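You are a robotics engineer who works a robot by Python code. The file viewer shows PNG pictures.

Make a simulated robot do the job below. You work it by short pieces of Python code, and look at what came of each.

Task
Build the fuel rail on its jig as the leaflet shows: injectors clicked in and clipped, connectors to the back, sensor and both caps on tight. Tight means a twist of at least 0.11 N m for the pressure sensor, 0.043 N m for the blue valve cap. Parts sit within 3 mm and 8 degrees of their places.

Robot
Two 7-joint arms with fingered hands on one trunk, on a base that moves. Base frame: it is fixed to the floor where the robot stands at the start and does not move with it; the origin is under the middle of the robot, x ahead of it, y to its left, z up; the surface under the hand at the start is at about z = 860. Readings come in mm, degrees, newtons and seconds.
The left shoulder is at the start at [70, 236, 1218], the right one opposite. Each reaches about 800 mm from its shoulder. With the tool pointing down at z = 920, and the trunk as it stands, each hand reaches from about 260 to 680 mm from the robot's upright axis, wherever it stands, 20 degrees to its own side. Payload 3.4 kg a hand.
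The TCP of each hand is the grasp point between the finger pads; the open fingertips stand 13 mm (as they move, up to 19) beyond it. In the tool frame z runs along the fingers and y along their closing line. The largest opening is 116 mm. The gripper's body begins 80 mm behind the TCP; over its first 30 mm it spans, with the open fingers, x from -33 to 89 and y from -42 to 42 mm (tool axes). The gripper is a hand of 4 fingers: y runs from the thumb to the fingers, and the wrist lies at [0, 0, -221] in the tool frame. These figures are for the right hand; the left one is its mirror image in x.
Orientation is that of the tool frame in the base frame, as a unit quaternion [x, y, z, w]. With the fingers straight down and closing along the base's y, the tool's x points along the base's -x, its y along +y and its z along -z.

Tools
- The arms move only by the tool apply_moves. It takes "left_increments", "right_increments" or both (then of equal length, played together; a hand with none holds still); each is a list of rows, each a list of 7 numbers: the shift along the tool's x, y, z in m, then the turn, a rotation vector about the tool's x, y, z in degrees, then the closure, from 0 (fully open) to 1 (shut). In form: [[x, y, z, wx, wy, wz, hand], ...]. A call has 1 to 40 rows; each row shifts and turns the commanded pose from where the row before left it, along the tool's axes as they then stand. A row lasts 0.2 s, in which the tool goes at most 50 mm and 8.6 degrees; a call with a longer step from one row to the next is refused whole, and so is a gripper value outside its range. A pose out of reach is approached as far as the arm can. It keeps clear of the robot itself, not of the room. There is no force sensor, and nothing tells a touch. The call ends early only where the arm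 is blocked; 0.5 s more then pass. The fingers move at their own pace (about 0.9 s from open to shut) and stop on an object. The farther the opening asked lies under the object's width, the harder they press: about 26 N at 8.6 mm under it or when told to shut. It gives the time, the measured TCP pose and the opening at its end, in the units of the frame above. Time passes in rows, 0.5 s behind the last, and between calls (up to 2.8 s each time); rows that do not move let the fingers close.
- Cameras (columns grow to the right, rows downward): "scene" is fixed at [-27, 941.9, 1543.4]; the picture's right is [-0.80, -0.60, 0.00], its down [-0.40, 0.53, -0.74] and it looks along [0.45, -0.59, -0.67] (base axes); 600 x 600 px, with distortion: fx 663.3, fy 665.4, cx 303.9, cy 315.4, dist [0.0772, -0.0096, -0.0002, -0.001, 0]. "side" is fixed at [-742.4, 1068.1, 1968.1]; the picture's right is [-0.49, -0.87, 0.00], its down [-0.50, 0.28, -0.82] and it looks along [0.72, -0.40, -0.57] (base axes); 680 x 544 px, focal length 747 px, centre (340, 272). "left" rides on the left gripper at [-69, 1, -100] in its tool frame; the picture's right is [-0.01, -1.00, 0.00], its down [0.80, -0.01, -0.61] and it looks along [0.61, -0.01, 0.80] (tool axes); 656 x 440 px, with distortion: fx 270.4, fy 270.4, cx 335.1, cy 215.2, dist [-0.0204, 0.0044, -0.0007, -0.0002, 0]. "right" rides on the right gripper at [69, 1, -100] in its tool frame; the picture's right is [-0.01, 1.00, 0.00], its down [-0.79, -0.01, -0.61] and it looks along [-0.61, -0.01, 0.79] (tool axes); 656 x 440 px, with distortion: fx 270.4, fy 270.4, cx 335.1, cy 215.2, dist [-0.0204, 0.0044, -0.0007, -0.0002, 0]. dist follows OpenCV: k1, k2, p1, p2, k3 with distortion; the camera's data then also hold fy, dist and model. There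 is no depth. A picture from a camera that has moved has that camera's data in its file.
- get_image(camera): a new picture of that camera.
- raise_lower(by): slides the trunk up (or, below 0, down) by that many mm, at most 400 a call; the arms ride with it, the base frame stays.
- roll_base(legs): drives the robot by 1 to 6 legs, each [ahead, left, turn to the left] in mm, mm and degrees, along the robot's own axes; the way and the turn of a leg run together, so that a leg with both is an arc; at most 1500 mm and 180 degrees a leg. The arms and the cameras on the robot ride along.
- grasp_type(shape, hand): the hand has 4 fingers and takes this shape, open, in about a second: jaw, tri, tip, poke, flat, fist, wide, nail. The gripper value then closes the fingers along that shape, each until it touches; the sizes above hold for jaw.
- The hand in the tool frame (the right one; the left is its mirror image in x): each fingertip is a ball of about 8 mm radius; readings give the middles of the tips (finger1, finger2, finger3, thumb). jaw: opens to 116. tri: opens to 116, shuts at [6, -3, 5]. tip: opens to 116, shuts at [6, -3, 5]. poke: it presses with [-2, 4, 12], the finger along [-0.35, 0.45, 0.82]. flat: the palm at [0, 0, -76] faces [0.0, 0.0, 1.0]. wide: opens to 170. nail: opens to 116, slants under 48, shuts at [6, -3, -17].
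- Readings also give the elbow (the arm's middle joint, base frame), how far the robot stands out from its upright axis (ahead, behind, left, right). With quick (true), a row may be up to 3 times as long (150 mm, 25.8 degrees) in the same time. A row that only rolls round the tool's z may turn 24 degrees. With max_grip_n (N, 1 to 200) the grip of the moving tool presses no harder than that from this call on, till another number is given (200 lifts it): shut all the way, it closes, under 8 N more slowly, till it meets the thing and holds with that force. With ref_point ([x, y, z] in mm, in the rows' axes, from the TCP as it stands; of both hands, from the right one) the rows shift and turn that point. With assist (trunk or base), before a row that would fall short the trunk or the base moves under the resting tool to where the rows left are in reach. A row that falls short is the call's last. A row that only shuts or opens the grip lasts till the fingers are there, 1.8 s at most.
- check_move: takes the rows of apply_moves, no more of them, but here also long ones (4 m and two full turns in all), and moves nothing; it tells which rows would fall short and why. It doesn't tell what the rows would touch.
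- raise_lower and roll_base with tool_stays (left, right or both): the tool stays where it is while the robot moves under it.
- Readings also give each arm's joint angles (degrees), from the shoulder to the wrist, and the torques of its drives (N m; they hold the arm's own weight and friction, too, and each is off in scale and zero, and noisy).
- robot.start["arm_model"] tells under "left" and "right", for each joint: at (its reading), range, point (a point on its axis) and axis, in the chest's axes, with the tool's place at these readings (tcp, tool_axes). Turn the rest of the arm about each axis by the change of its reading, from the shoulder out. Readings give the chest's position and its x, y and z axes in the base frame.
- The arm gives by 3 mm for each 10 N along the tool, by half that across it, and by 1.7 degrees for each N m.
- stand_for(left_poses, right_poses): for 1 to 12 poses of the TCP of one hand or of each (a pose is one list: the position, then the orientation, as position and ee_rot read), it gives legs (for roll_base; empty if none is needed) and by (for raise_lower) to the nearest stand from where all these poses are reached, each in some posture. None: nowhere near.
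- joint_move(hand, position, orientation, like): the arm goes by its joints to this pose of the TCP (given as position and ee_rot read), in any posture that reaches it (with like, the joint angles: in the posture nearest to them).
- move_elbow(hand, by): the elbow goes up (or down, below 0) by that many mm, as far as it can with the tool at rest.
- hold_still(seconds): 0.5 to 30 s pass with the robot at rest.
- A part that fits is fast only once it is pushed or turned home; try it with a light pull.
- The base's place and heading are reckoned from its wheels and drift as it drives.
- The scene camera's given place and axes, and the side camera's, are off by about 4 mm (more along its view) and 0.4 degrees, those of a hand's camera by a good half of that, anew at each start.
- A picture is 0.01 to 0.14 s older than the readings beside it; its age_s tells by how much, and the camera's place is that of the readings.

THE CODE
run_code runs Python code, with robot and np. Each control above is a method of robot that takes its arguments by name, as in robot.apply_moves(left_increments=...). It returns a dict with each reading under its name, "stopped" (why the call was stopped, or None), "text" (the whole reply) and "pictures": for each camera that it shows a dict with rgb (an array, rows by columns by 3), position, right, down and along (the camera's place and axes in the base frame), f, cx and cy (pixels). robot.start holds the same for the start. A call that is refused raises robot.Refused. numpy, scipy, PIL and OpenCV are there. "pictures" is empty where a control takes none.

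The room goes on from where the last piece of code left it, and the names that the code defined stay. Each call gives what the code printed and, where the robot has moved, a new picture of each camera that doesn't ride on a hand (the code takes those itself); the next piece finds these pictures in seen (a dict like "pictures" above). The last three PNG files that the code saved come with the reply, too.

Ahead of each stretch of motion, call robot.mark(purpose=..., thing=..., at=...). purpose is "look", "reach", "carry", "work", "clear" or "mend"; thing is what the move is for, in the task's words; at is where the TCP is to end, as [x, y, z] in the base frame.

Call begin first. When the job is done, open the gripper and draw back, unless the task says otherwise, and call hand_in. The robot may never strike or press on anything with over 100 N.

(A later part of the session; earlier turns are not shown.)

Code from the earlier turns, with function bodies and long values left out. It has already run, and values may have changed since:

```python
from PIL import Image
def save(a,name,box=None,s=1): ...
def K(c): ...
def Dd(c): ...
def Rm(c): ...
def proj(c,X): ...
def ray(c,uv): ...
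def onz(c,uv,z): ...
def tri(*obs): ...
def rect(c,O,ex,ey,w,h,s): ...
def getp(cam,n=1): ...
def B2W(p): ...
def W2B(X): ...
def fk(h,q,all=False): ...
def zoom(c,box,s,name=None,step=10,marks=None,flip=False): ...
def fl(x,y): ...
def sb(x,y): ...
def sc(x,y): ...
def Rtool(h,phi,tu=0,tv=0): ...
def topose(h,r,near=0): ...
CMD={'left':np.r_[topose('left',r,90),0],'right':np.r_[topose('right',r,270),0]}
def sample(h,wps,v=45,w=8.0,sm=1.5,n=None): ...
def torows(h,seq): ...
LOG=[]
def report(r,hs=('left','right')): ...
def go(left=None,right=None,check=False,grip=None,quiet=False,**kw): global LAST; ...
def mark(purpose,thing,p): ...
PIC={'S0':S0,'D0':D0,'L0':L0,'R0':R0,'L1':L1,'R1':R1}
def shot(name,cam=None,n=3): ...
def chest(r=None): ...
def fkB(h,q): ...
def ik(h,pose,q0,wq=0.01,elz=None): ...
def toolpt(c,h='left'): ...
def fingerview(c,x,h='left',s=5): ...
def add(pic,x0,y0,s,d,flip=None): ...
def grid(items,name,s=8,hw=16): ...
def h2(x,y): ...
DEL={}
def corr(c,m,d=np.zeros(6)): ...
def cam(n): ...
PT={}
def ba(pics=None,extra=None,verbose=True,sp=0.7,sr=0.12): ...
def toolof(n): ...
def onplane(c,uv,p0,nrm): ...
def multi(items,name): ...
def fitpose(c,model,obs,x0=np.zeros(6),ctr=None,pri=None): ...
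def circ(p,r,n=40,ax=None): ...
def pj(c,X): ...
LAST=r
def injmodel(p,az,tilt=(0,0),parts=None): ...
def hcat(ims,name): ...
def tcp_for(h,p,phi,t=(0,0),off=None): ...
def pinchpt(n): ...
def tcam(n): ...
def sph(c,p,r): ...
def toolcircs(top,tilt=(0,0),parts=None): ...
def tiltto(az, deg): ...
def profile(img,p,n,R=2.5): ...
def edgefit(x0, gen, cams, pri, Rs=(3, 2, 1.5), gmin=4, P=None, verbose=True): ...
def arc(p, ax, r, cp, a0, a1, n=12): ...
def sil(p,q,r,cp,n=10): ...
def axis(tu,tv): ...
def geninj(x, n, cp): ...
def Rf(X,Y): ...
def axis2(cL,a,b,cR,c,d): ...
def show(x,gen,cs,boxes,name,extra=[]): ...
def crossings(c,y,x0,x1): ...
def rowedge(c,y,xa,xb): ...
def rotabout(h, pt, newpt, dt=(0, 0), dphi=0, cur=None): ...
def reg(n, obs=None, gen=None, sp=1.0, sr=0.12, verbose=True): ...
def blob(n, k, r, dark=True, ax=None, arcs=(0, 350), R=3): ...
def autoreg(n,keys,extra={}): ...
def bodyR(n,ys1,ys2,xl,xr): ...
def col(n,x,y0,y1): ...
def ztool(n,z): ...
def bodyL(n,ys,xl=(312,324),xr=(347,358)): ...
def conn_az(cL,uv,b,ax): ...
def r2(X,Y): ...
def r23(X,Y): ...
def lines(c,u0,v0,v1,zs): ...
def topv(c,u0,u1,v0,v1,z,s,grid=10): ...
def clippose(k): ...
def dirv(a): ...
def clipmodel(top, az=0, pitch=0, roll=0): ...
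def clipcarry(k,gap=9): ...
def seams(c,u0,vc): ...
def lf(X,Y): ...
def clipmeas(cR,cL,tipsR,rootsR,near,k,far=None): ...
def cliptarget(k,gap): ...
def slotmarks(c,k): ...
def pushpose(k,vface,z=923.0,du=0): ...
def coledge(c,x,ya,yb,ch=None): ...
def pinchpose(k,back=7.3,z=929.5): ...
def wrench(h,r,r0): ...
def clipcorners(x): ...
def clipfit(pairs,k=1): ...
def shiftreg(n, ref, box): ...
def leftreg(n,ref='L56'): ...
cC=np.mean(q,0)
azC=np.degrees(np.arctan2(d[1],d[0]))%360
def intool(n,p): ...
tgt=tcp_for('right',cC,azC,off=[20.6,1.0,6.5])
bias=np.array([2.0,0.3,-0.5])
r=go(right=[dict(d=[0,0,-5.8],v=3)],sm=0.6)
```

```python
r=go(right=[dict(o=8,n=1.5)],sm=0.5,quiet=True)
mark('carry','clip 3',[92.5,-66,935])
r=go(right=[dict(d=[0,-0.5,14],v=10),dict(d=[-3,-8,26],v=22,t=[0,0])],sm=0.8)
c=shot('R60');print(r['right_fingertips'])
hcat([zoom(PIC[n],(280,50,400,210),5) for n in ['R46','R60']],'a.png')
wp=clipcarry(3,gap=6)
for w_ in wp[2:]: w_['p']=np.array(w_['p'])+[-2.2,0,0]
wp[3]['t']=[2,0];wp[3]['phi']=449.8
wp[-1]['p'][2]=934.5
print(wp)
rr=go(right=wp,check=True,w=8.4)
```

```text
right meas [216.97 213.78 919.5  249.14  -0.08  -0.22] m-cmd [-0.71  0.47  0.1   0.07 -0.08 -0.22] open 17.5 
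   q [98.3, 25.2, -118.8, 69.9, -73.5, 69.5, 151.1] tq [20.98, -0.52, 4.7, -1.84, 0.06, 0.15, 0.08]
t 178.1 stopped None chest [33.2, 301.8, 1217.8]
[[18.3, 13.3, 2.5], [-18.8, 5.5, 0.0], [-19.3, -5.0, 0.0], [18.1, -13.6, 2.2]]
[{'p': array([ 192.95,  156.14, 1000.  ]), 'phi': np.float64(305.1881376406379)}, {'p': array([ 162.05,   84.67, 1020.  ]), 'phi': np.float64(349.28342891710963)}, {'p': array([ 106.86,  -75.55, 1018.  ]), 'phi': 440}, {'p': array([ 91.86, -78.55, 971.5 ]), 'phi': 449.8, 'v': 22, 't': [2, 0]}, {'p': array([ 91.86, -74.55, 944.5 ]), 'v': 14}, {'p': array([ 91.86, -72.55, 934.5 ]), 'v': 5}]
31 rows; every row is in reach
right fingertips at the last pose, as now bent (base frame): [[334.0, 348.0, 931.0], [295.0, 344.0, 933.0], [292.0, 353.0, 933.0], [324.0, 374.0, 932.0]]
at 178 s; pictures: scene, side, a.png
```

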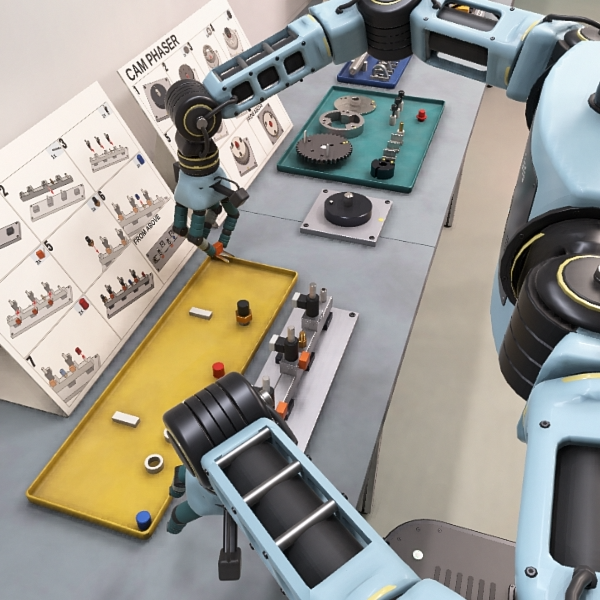

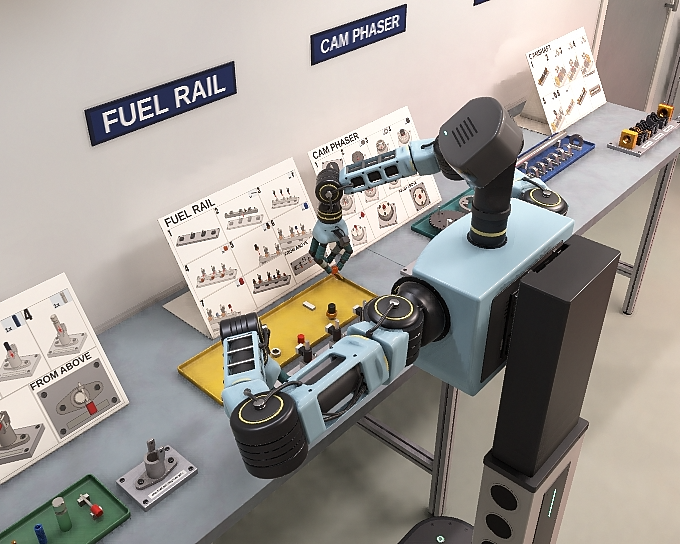

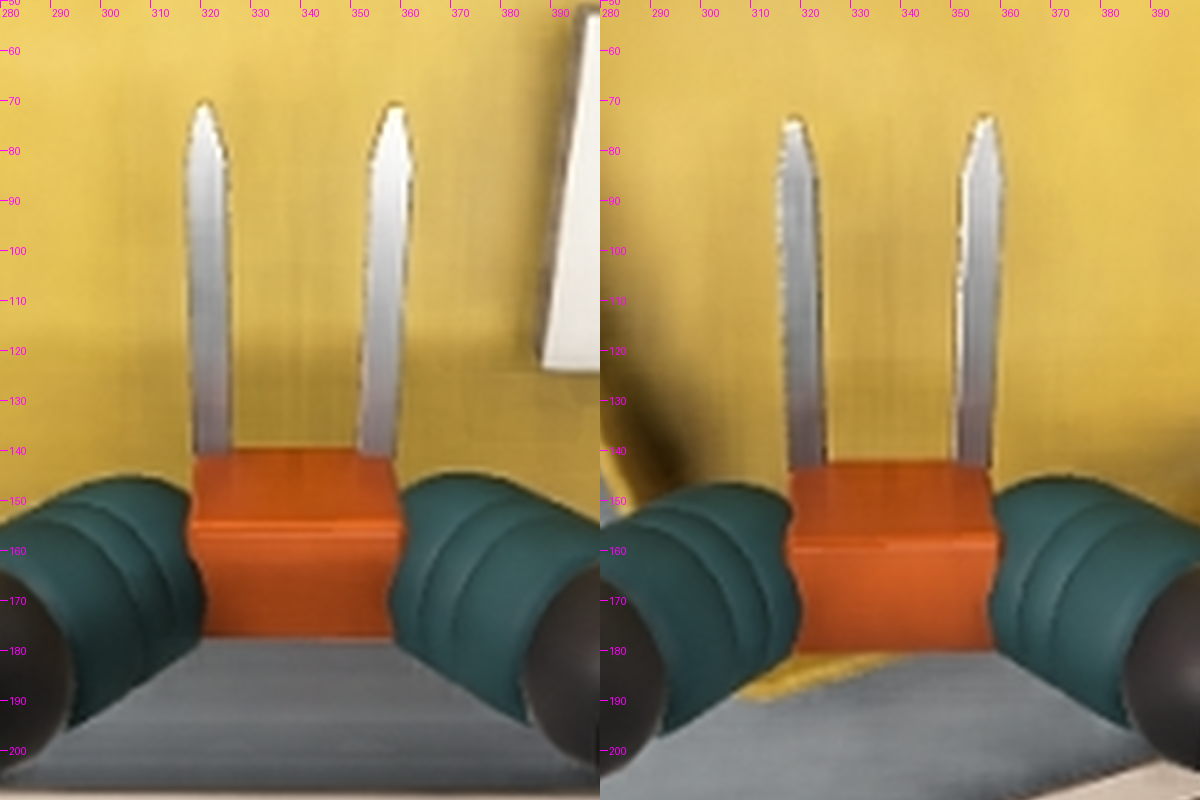

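```python
r=go(right=wp,w=8.4)
cR=shot('R61');cL=shot('L66');cL=leftreg('L66')
zoom(cR,(280,0,400,190),5,'a.png')
zoom(cL,(222,300,282,335),16,'b.png',flip=True,marks=slotmarks(cL,3)+[np.ravel(pj(cL,PT[k])) for k in ['q3FL','q3FR']])
zoom(PIC['L57'],(222,300,282,335),16,'c.png',flip=True,marks=slotmarks(leftreg('L57'),3)+[np.ravel(pj(leftreg('L57'),PT[k])) for k in ['q3FL','q3FR']])
```

```text
right meas [ 90.39 -72.71 934.   449.97   1.81  -0.3 ] m-cmd [-1.46 -0.16 -0.5   0.17 -0.19 -0.3 ] open 17.5 
   q [100.8, 24.0, -111.1, 131.9, -95.5, 71.7, 17.5] tq [12.99, 0.5, 4.04, -0.62, -0.16, 0.0, 0.08]
t 184.6 stopped None chest [32.4, 303.5, 1216.8]
at 185 s; pictures: scene, side, a.png, b.png, c.png
```

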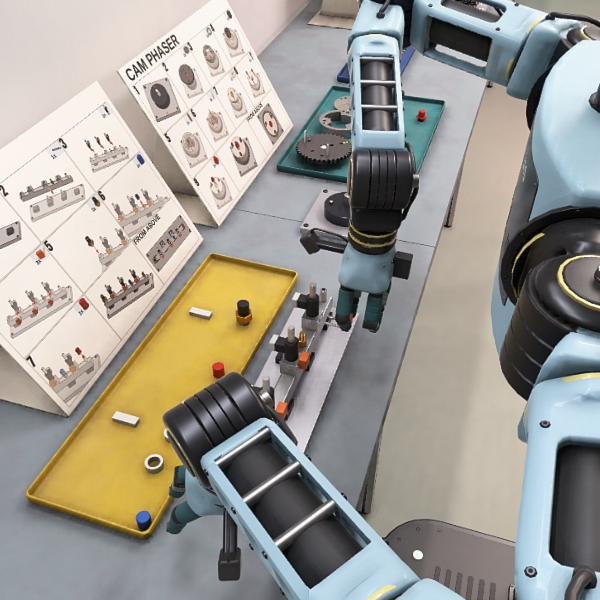

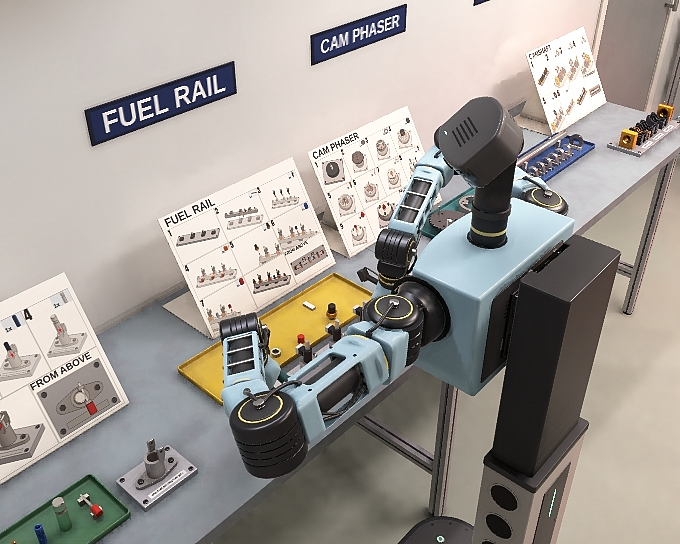

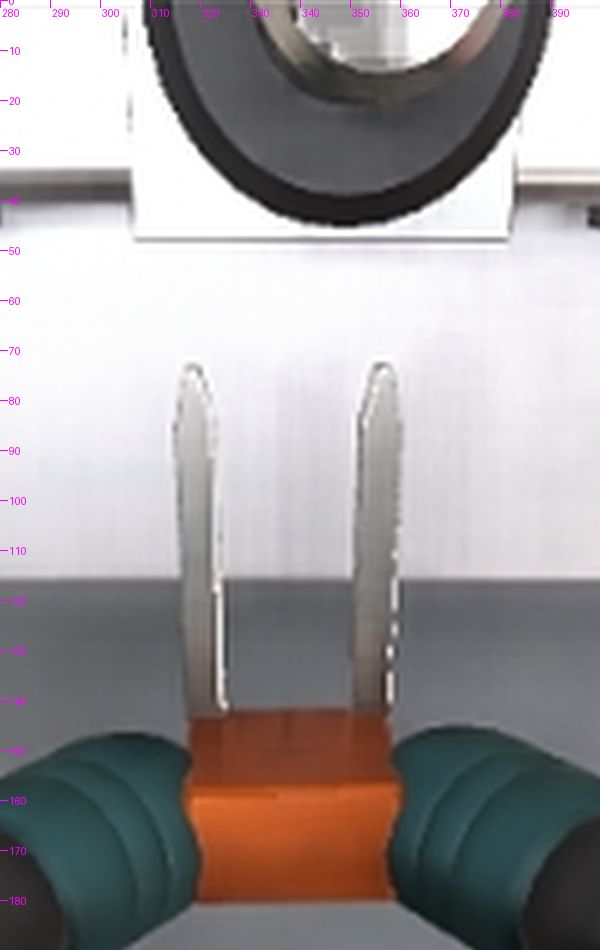

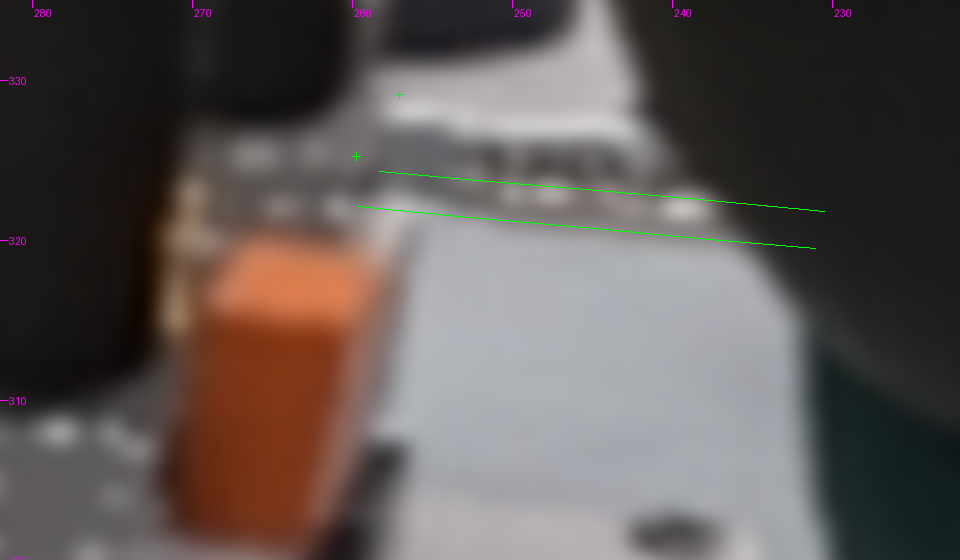

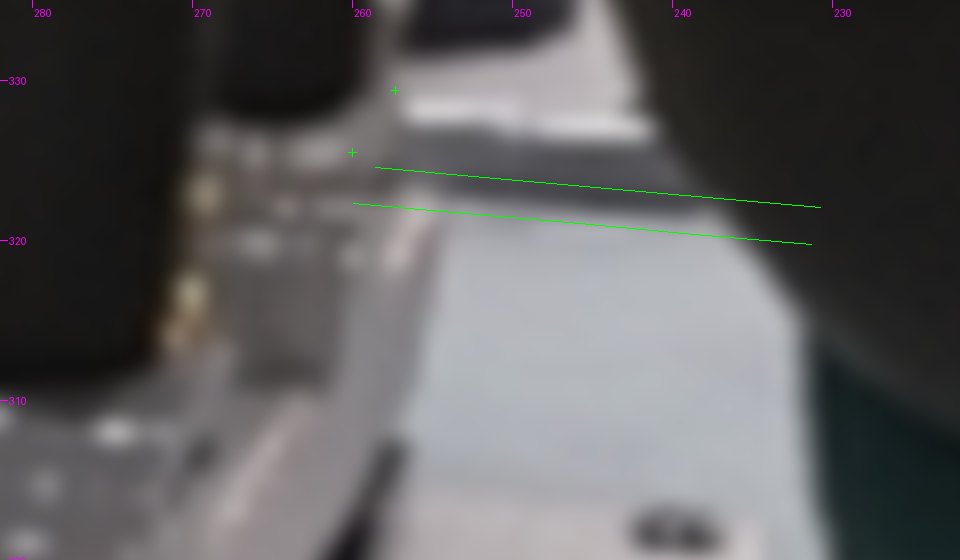

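```python
hcat([zoom(PIC['R48'],(296,52,316,72),16),zoom(PIC['R48'],(366,52,386,72),16),zoom(PIC['R61'],(296,38,316,58),16),zoom(PIC['R61'],(372,38,392,58),16)],'a.png')
for n,k,obs in [('R48',2,dict(q2FL=(303.2,63.3),q2FR=(376.4,63.3))),('R61',3,dict(q3FL=(306.6,47.6),q3FR=(381.9,47.7)))]:
    DEL[n]=DEL['R47'].copy();c=reg(n,obs,sp=3,sr=.1);print(n,W2B(c['position']),PIC[n]['meas'])
cR=cam('R61')
tm,a,b,d=clipmeas(cR,cL,[(318.6,72.6),(356.6,72.4)],[(321.3,142.6),(354.5,142.6)],[(254.3,322.7),(240,321.6)],3)
c48=cam('R48');c59=leftreg('L59')
_=clipmeas(c48,c59,[(320.3,70.3),(358.4,70.2)],[(322.4,140.5),(355.5,140.5)],[(269,304.4),(245,301.9)],2)
```

```text
R48 reg [-1.07 -0.29  0.18 -0.    0.    0.01] {'q2FL': [-0.0, 0.1], 'q2FR': [0.0, -0.1]}
R48 [  -1.15   -2.05 1034.83] [  0.43 -67.01 934.6  449.73   1.81  -0.3 ]
R61 reg [-1.45  0.77 -0.25  0.    0.   -0.01] {'q3FL': [0.0, -0.1], 'q3FR': [-0.0, 0.1]}
R61 [  88.85   -7.75 1034.7 ] [ 90.39 -72.71 934.   449.97   1.81  -0.3 ]
tips [array([ 83.1 , -22.92, 922.23]), array([ 97.26, -22.94, 922.23])] spacing 14.160597197764526
du -2.3746806830753258 gap 8.178474109527404 yaw 90.19298223219268 near prong [ 83.1  -21.97 922.23] [ 83.16 -40.84 922.46] pitch up -0.6961788720690821
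tips [array([ -6.19, -16.76, 921.06]), array([  8.11, -16.87, 921.06])] spacing 14.305173013040164
du -0.18100735701946835 gap 2.8371681686440464 yaw 89.54224841959571 near prong [ -6.2  -17.08 921.06] [ -6.41 -43.13 921.25] pitch up -0.4109940378206895
at 185 s; pictures: a.png
```

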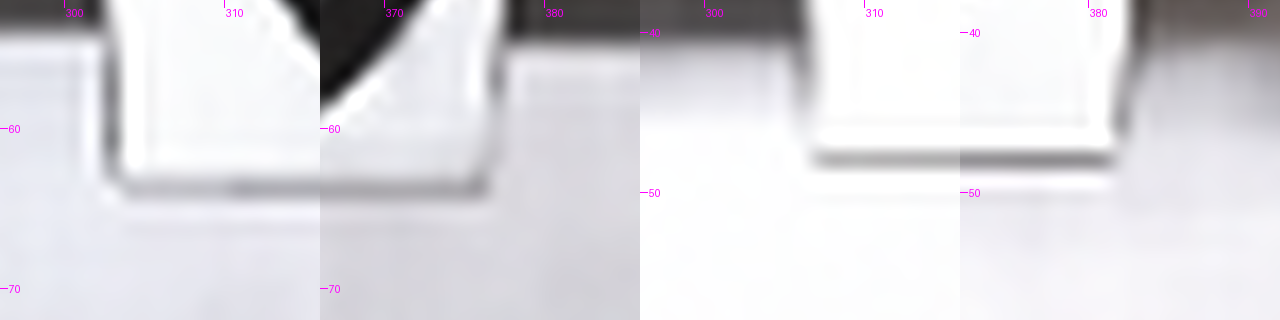

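```python
r=go(right=[dict(d=[2.3,5.5,-1.3],dphi=-0.4,v=3)],sm=1.0)
cR=shot('R62');cL=shot('L67');cL=leftreg('L67')
zoom(cR,(280,20,400,190),5,'a.png')
zoom(cL,(222,300,282,335),16,'b.png',flip=True,marks=slotmarks(cL,3))
```

```text
right meas [ 93.68 -67.39 932.7  449.5    1.68  -0.4 ] m-cmd [-0.47 -0.33 -0.5   0.1  -0.32 -0.4 ] open 17.5 
   q [100.6, 24.7, -111.5, 131.3, -95.7, 71.6, 16.8] tq [13.57, 0.37, 4.35, -0.27, -0.14, 0.05, 0.16]
t 185.7 stopped None chest [32.4, 303.6, 1216.8]
at 186 s; pictures: scene, side, a.png, b.png
```

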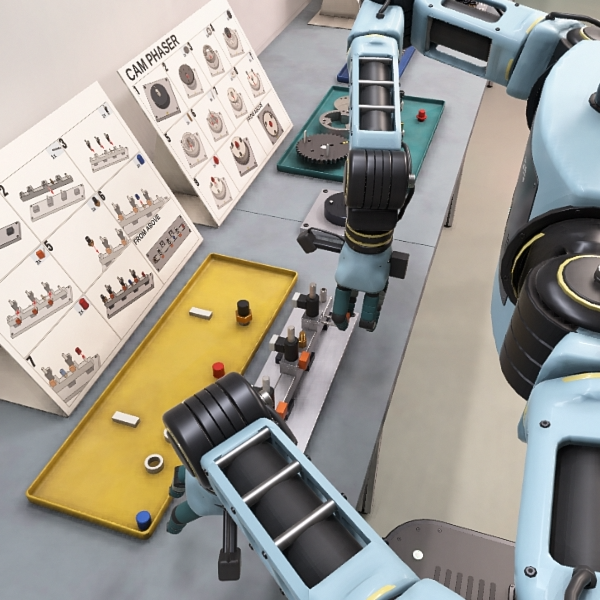

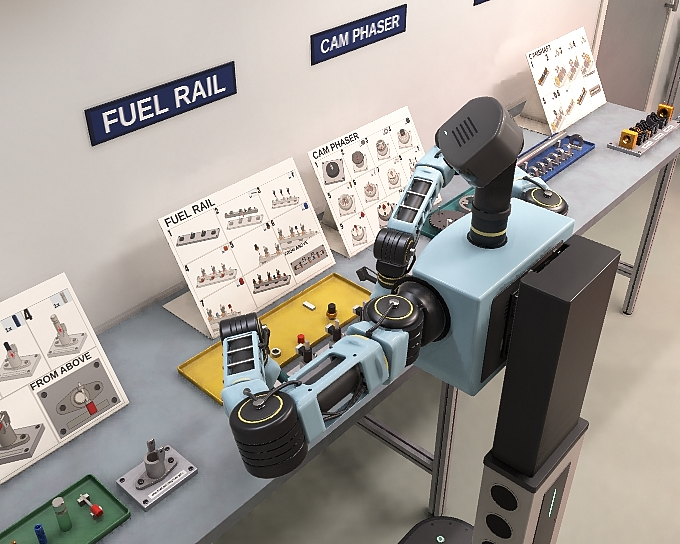

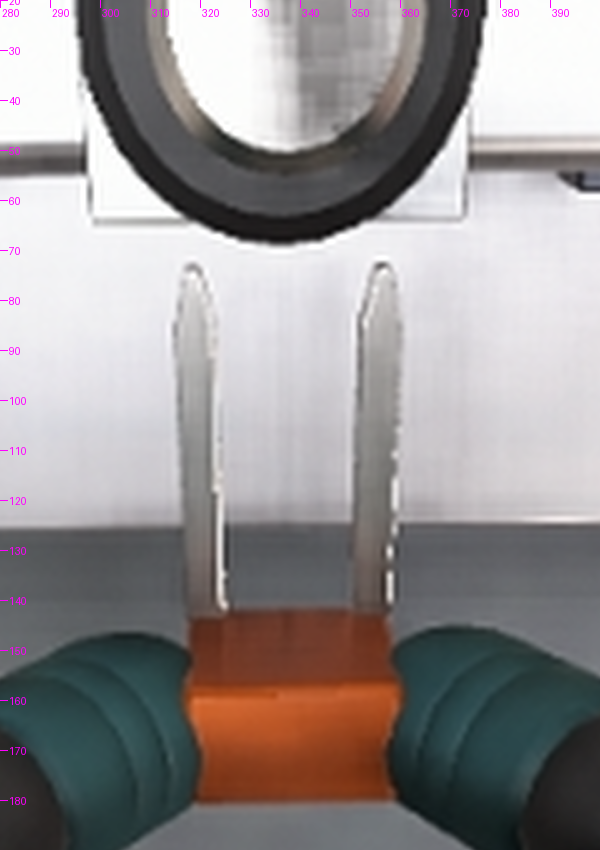

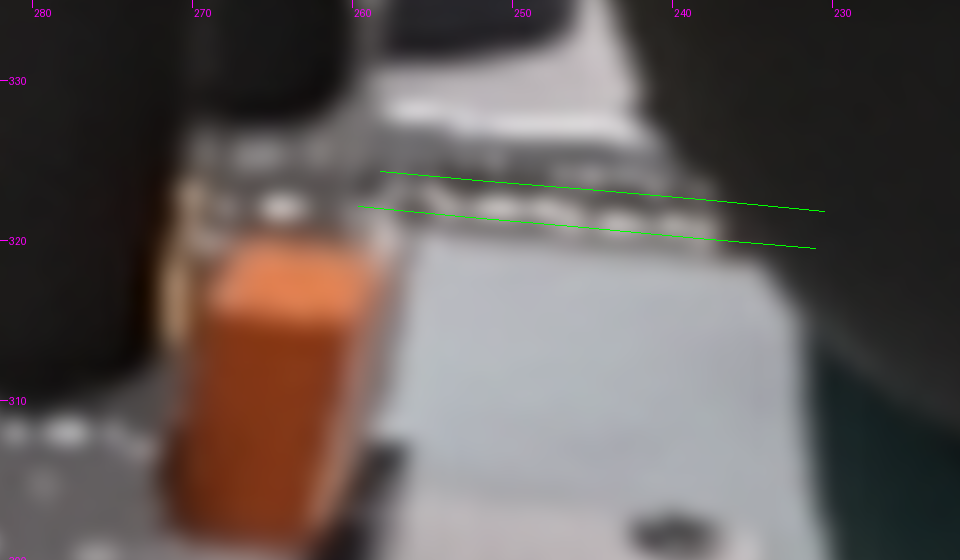

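```python
mark('work','clip 3: push into the slot',[93.7,-35,933])
r0=LAST
r=go(right=[dict(d=[-0.3,2,0],v=2),dict(d=[0.1,17,0],v=4)],sm=1.0)
print(wrench('right',r,r0))
cR=shot('R63');cL=shot('L68');cL=leftreg('L68')
zoom(cR,(280,20,400,190),5,'a.png')
zoom(cL,(222,300,282,335),16,'b.png',flip=True,marks=slotmarks(cL,3))
```

```text
right meas [ 93.61 -49.61 933.1  449.39   1.83  -0.2 ] m-cmd [-0.35 -1.56 -0.1  -0.01 -0.17 -0.2 ] open 17.6 
   q [100.6, 25.6, -111.4, 128.5, -95.0, 71.6, 13.1] tq [13.83, 0.78, 4.33, -0.65, -0.26, 0.18, 0.17]
t 187.4 stopped None chest [32.5, 303.8, 1216.8]
(array([0.47, 0.85, 0.18]), array([-0.02,  0.  , -0.01]))
at 187 s; pictures: scene, side, a.png, b.png
```

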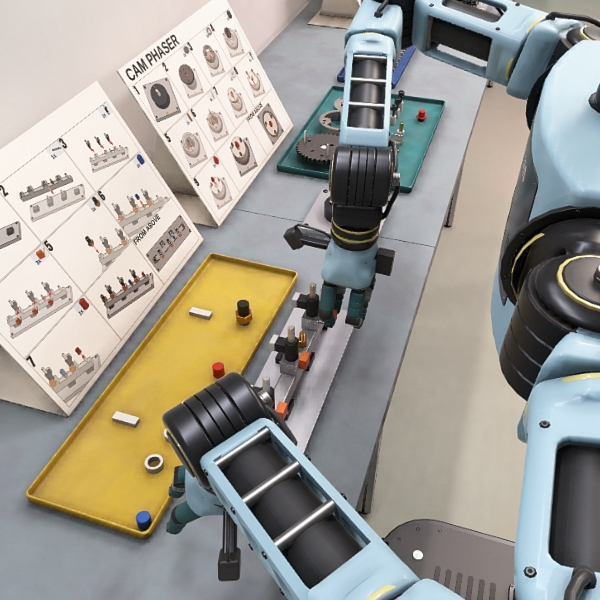

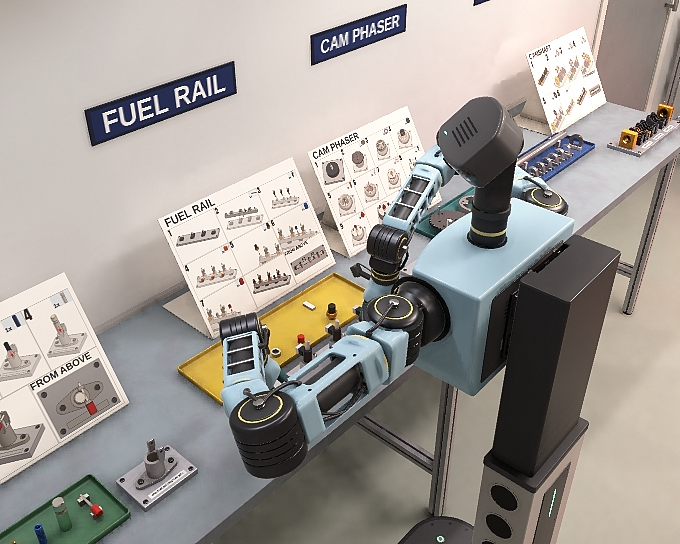

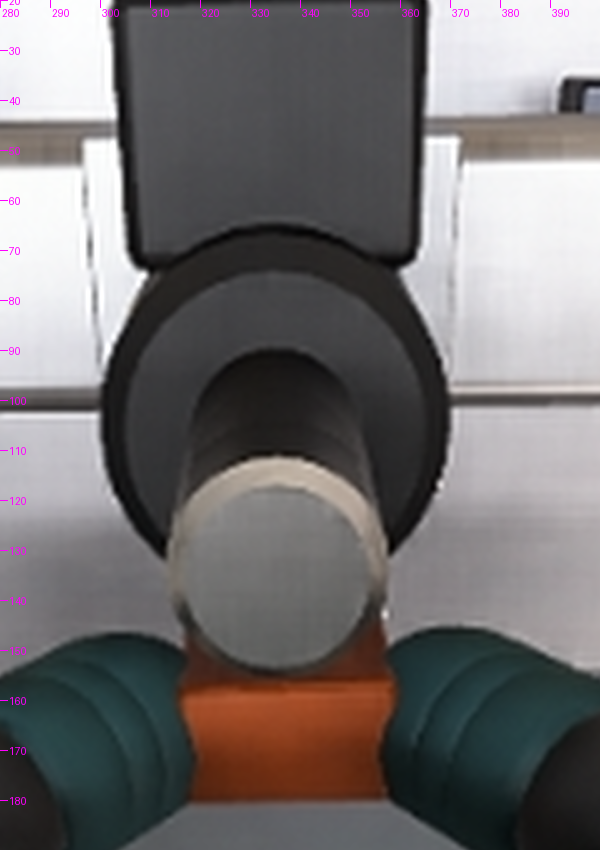

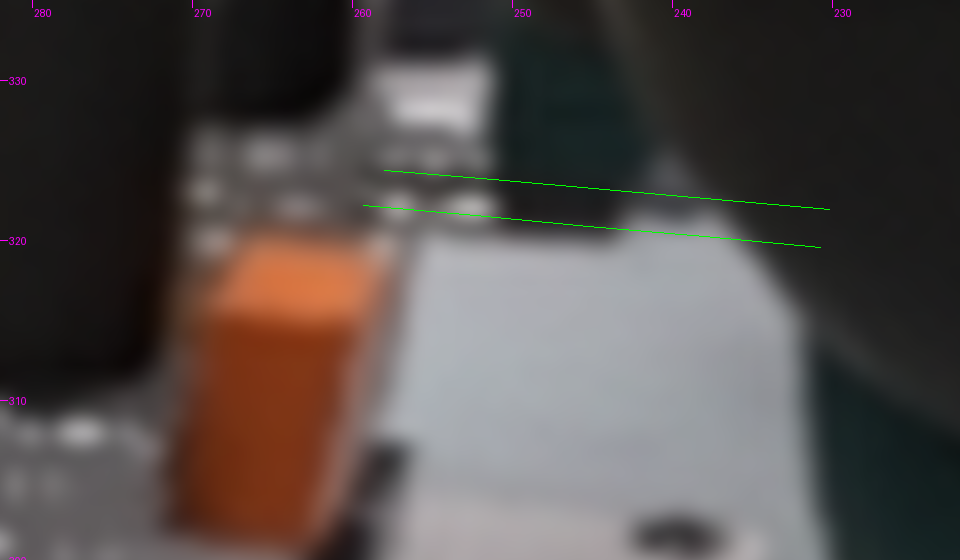

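```python
r=go(right=[dict(d=[-0.6,9,0.2],v=4),dict(d=[0,10,-0.2],v=2.5)],sm=1.0)
print(wrench('right',r,r0))
cR=shot('R64');cL=shot('L69')
hcat([zoom(PIC[n],(280,20,400,220),5) for n in ['R51','R64']],'a.png')
zoom(cL,(240,260,320,335),10,'b.png',flip=True)
```

```text
right meas [ 92.24 -35.94 932.8  449.5    1.83  -0.19] m-cmd [-1.12 -6.89 -0.4   0.1  -0.17 -0.19] open 17.6 
   q [101.2, 25.5, -111.9, 125.5, -93.3, 70.8, 9.7] tq [16.94, 1.57, 5.26, -3.26, -2.33, 0.25, 0.15]
t 189.1 stopped None chest [30.9, 300.7, 1218.1]
(array([-0.76,  9.42,  0.1 ]), array([ 0.17, -0.  ,  0.02]))
at 189 s; pictures: scene, side, a.png, b.png
```

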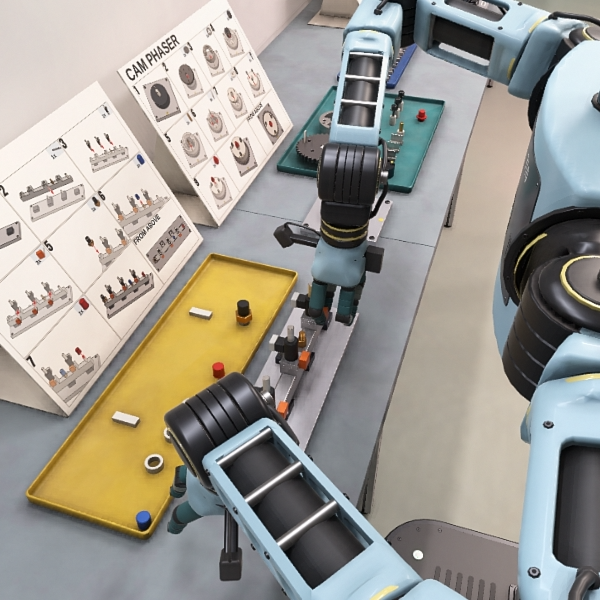

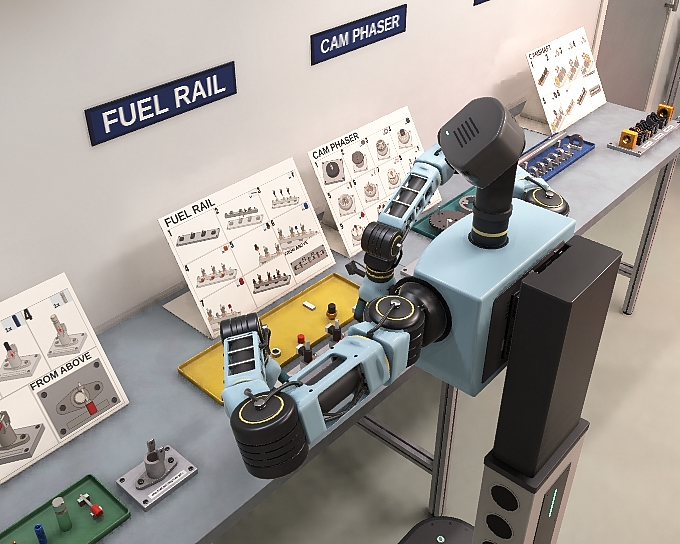

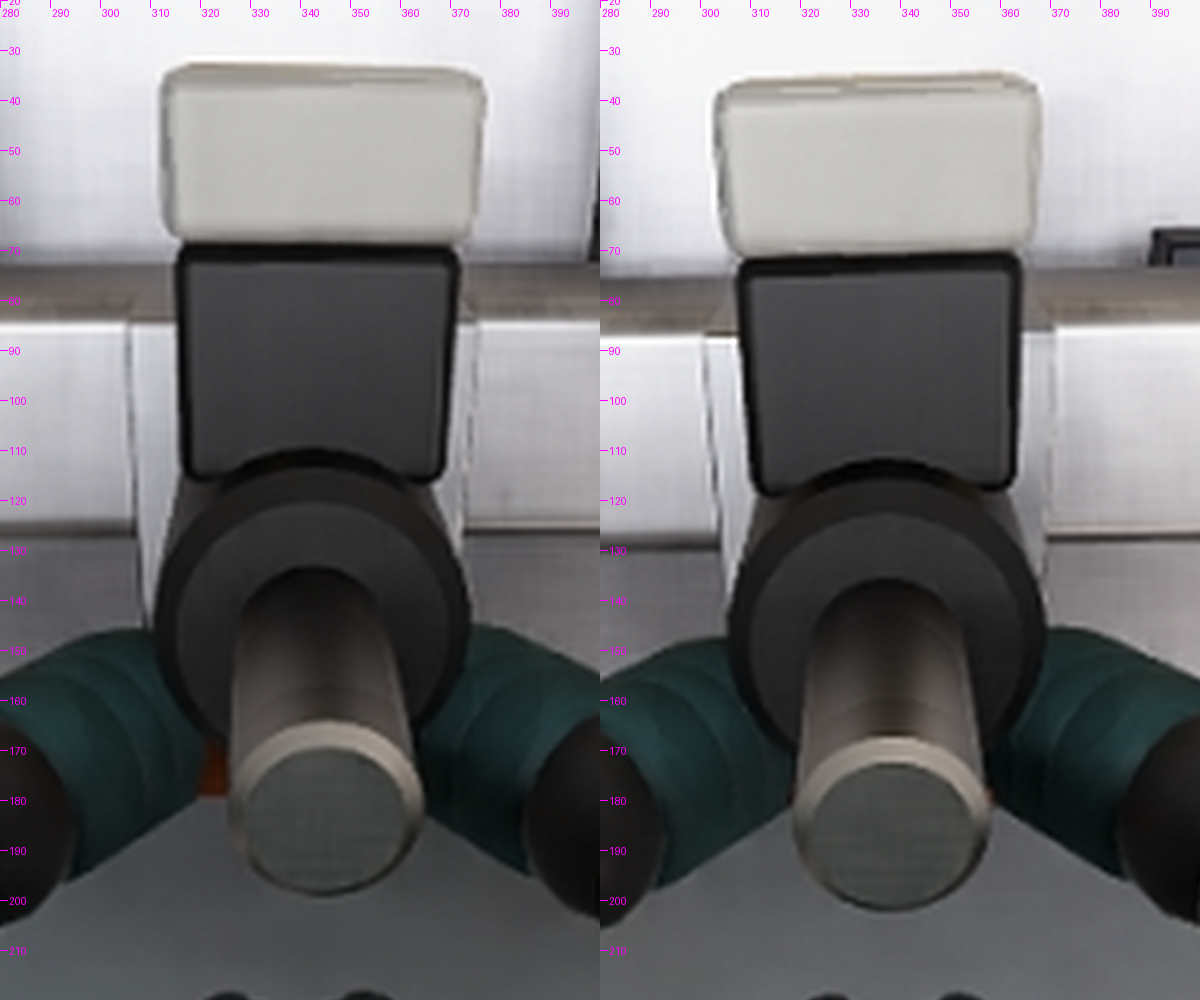

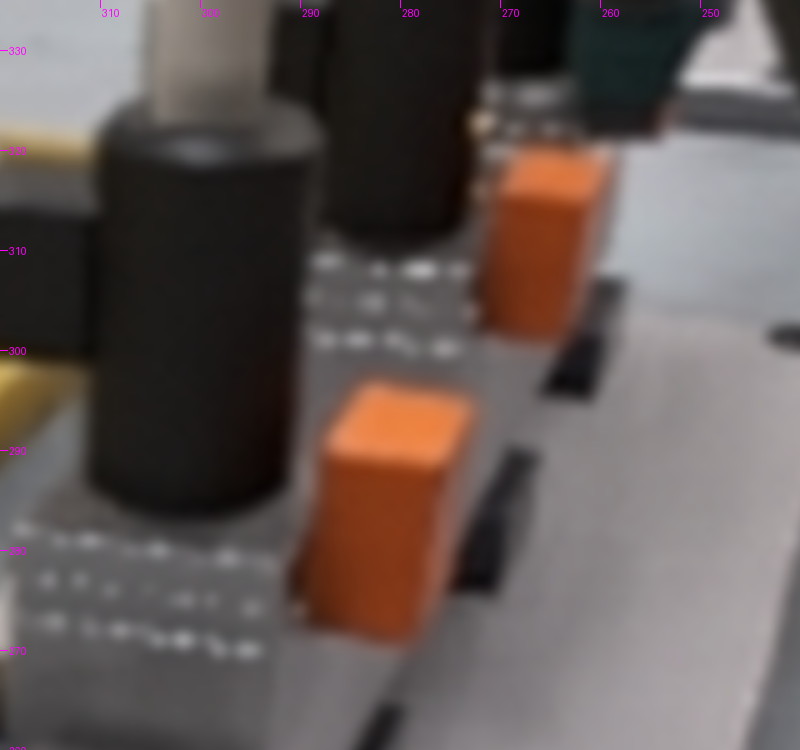

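```python
r=go(right=[dict(d=[0,6.5,-1.0],v=3)],sm=0.8)
print(wrench('right',r,r0));shot('R65')
r=go(right=[dict(d=[0,-12,1.0],v=5),dict(d=[0,-3.3,0],v=1.5)],sm=0.8)
print(wrench('right',r,r0));shot('R66');cL=shot('L70')
hcat([zoom(PIC[n],(280,20,400,220),4) for n in ['R64','R65','R66']],'a.png')
zoom(cL,(240,260,320,335),10,'b.png',flip=True)
```

```text
right meas [ 92.53 -34.77 934.5  449.5    1.81  -0.31] m-cmd [ -0.83 -12.22   2.3    0.1   -0.19  -0.31] open 17.5 
   q [101.1, 25.6, -111.8, 124.6, -92.9, 70.9, 8.6] tq [20.51, 2.59, 5.2, -6.35, -5.21, 0.54, 0.07]
t 190.0 stopped None chest [27.8, 300.7, 1219.0]
(array([-1.23, 21.06, -3.4 ]), array([ 0.52, -0.02,  0.12]))
right meas [ 92.1  -37.9  933.   449.39   2.05  -0.23] m-cmd [-1.26 -0.05 -0.2  -0.01  0.05 -0.23] open 17.5 
   q [101.1, 25.4, -111.8, 126.6, -94.1, 71.0, 11.1] tq [14.47, 0.47, 4.83, -0.2, -0.11, 0.07, 0.21]
t 191.5 stopped None chest [33.9, 302.6, 1218.5]
(array([ 0.14, -0.19,  2.49]), array([ 0.01,  0.01, -0.05]))
at 192 s; pictures: scene, side, a.png, b.png
```

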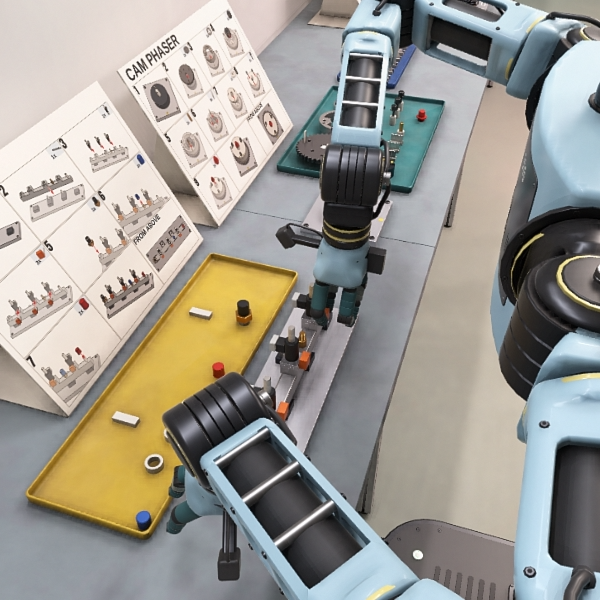

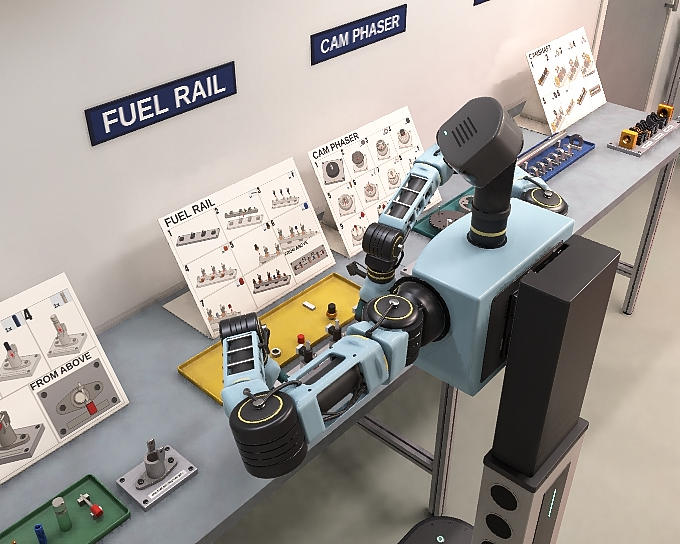

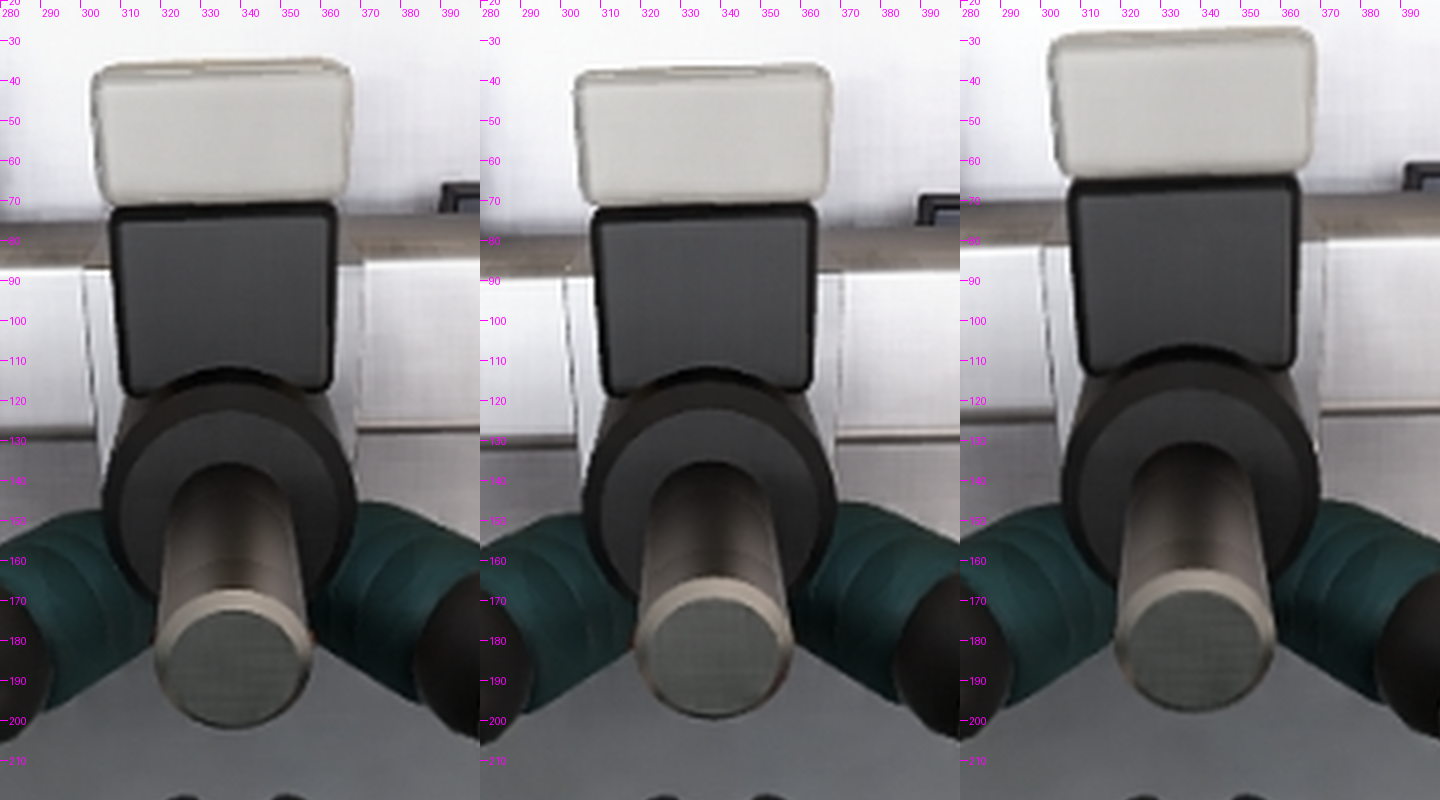

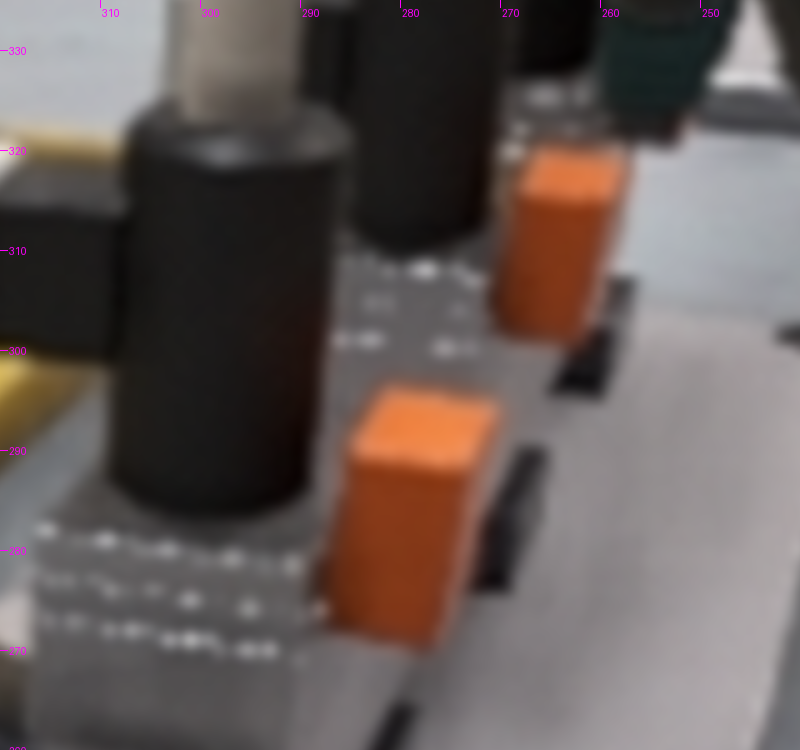

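```python
r=go(right=[dict(d=[0,4.3,0],v=2.5)],sm=0.8)
print(wrench('right',r,r0))
mark('clear','clip 3',[93.4,-54,940])
r=go(right=[dict(o=25,n=1.5),dict(d=[0,-4,0],v=4),dict(d=[0,-16,6],v=12)],sm=0.8)
cR=shot('R67');cL=shot('L71')
Image.fromarray(cR['rgb']).resize((1312,880),Image.LANCZOS).save('c.png')
zoom(cR,(280,0,400,160),6,'a.png')
hcat([zoom(PIC[n],(245,255,330,340),9,flip=True) for n in ['L65','L71']],'b.png')
```

```text
right meas [ 92.17 -36.76 933.2  449.39   2.05  -0.23] m-cmd [-1.19 -3.21 -0.   -0.01  0.05 -0.23] open 17.5 
   q [101.0, 25.3, -111.7, 126.0, -93.8, 71.0, 10.5] tq [14.78, 0.28, 5.25, -1.71, -0.83, -0.08, 0.06]
t 192.5 stopped None chest [31.7, 302.3, 1217.1]
(array([-1.27,  3.31,  0.95]), array([-0.05, -0.03,  0.09]))
right meas [ 92.03 -53.3  938.9  449.5    2.17  -0.25] m-cmd [-1.32  0.25 -0.3   0.1   0.17 -0.25] open 23.4 
   q [101.6, 25.2, -111.1, 129.4, -94.1, 71.6, 14.1] tq [14.18, -0.22, 4.51, -0.67, 0.0, 0.01, 0.09]
t 194.6 stopped None chest [33.8, 302.3, 1218.6]
at 195 s; pictures: scene, side, c.png, a.png, b.png
```

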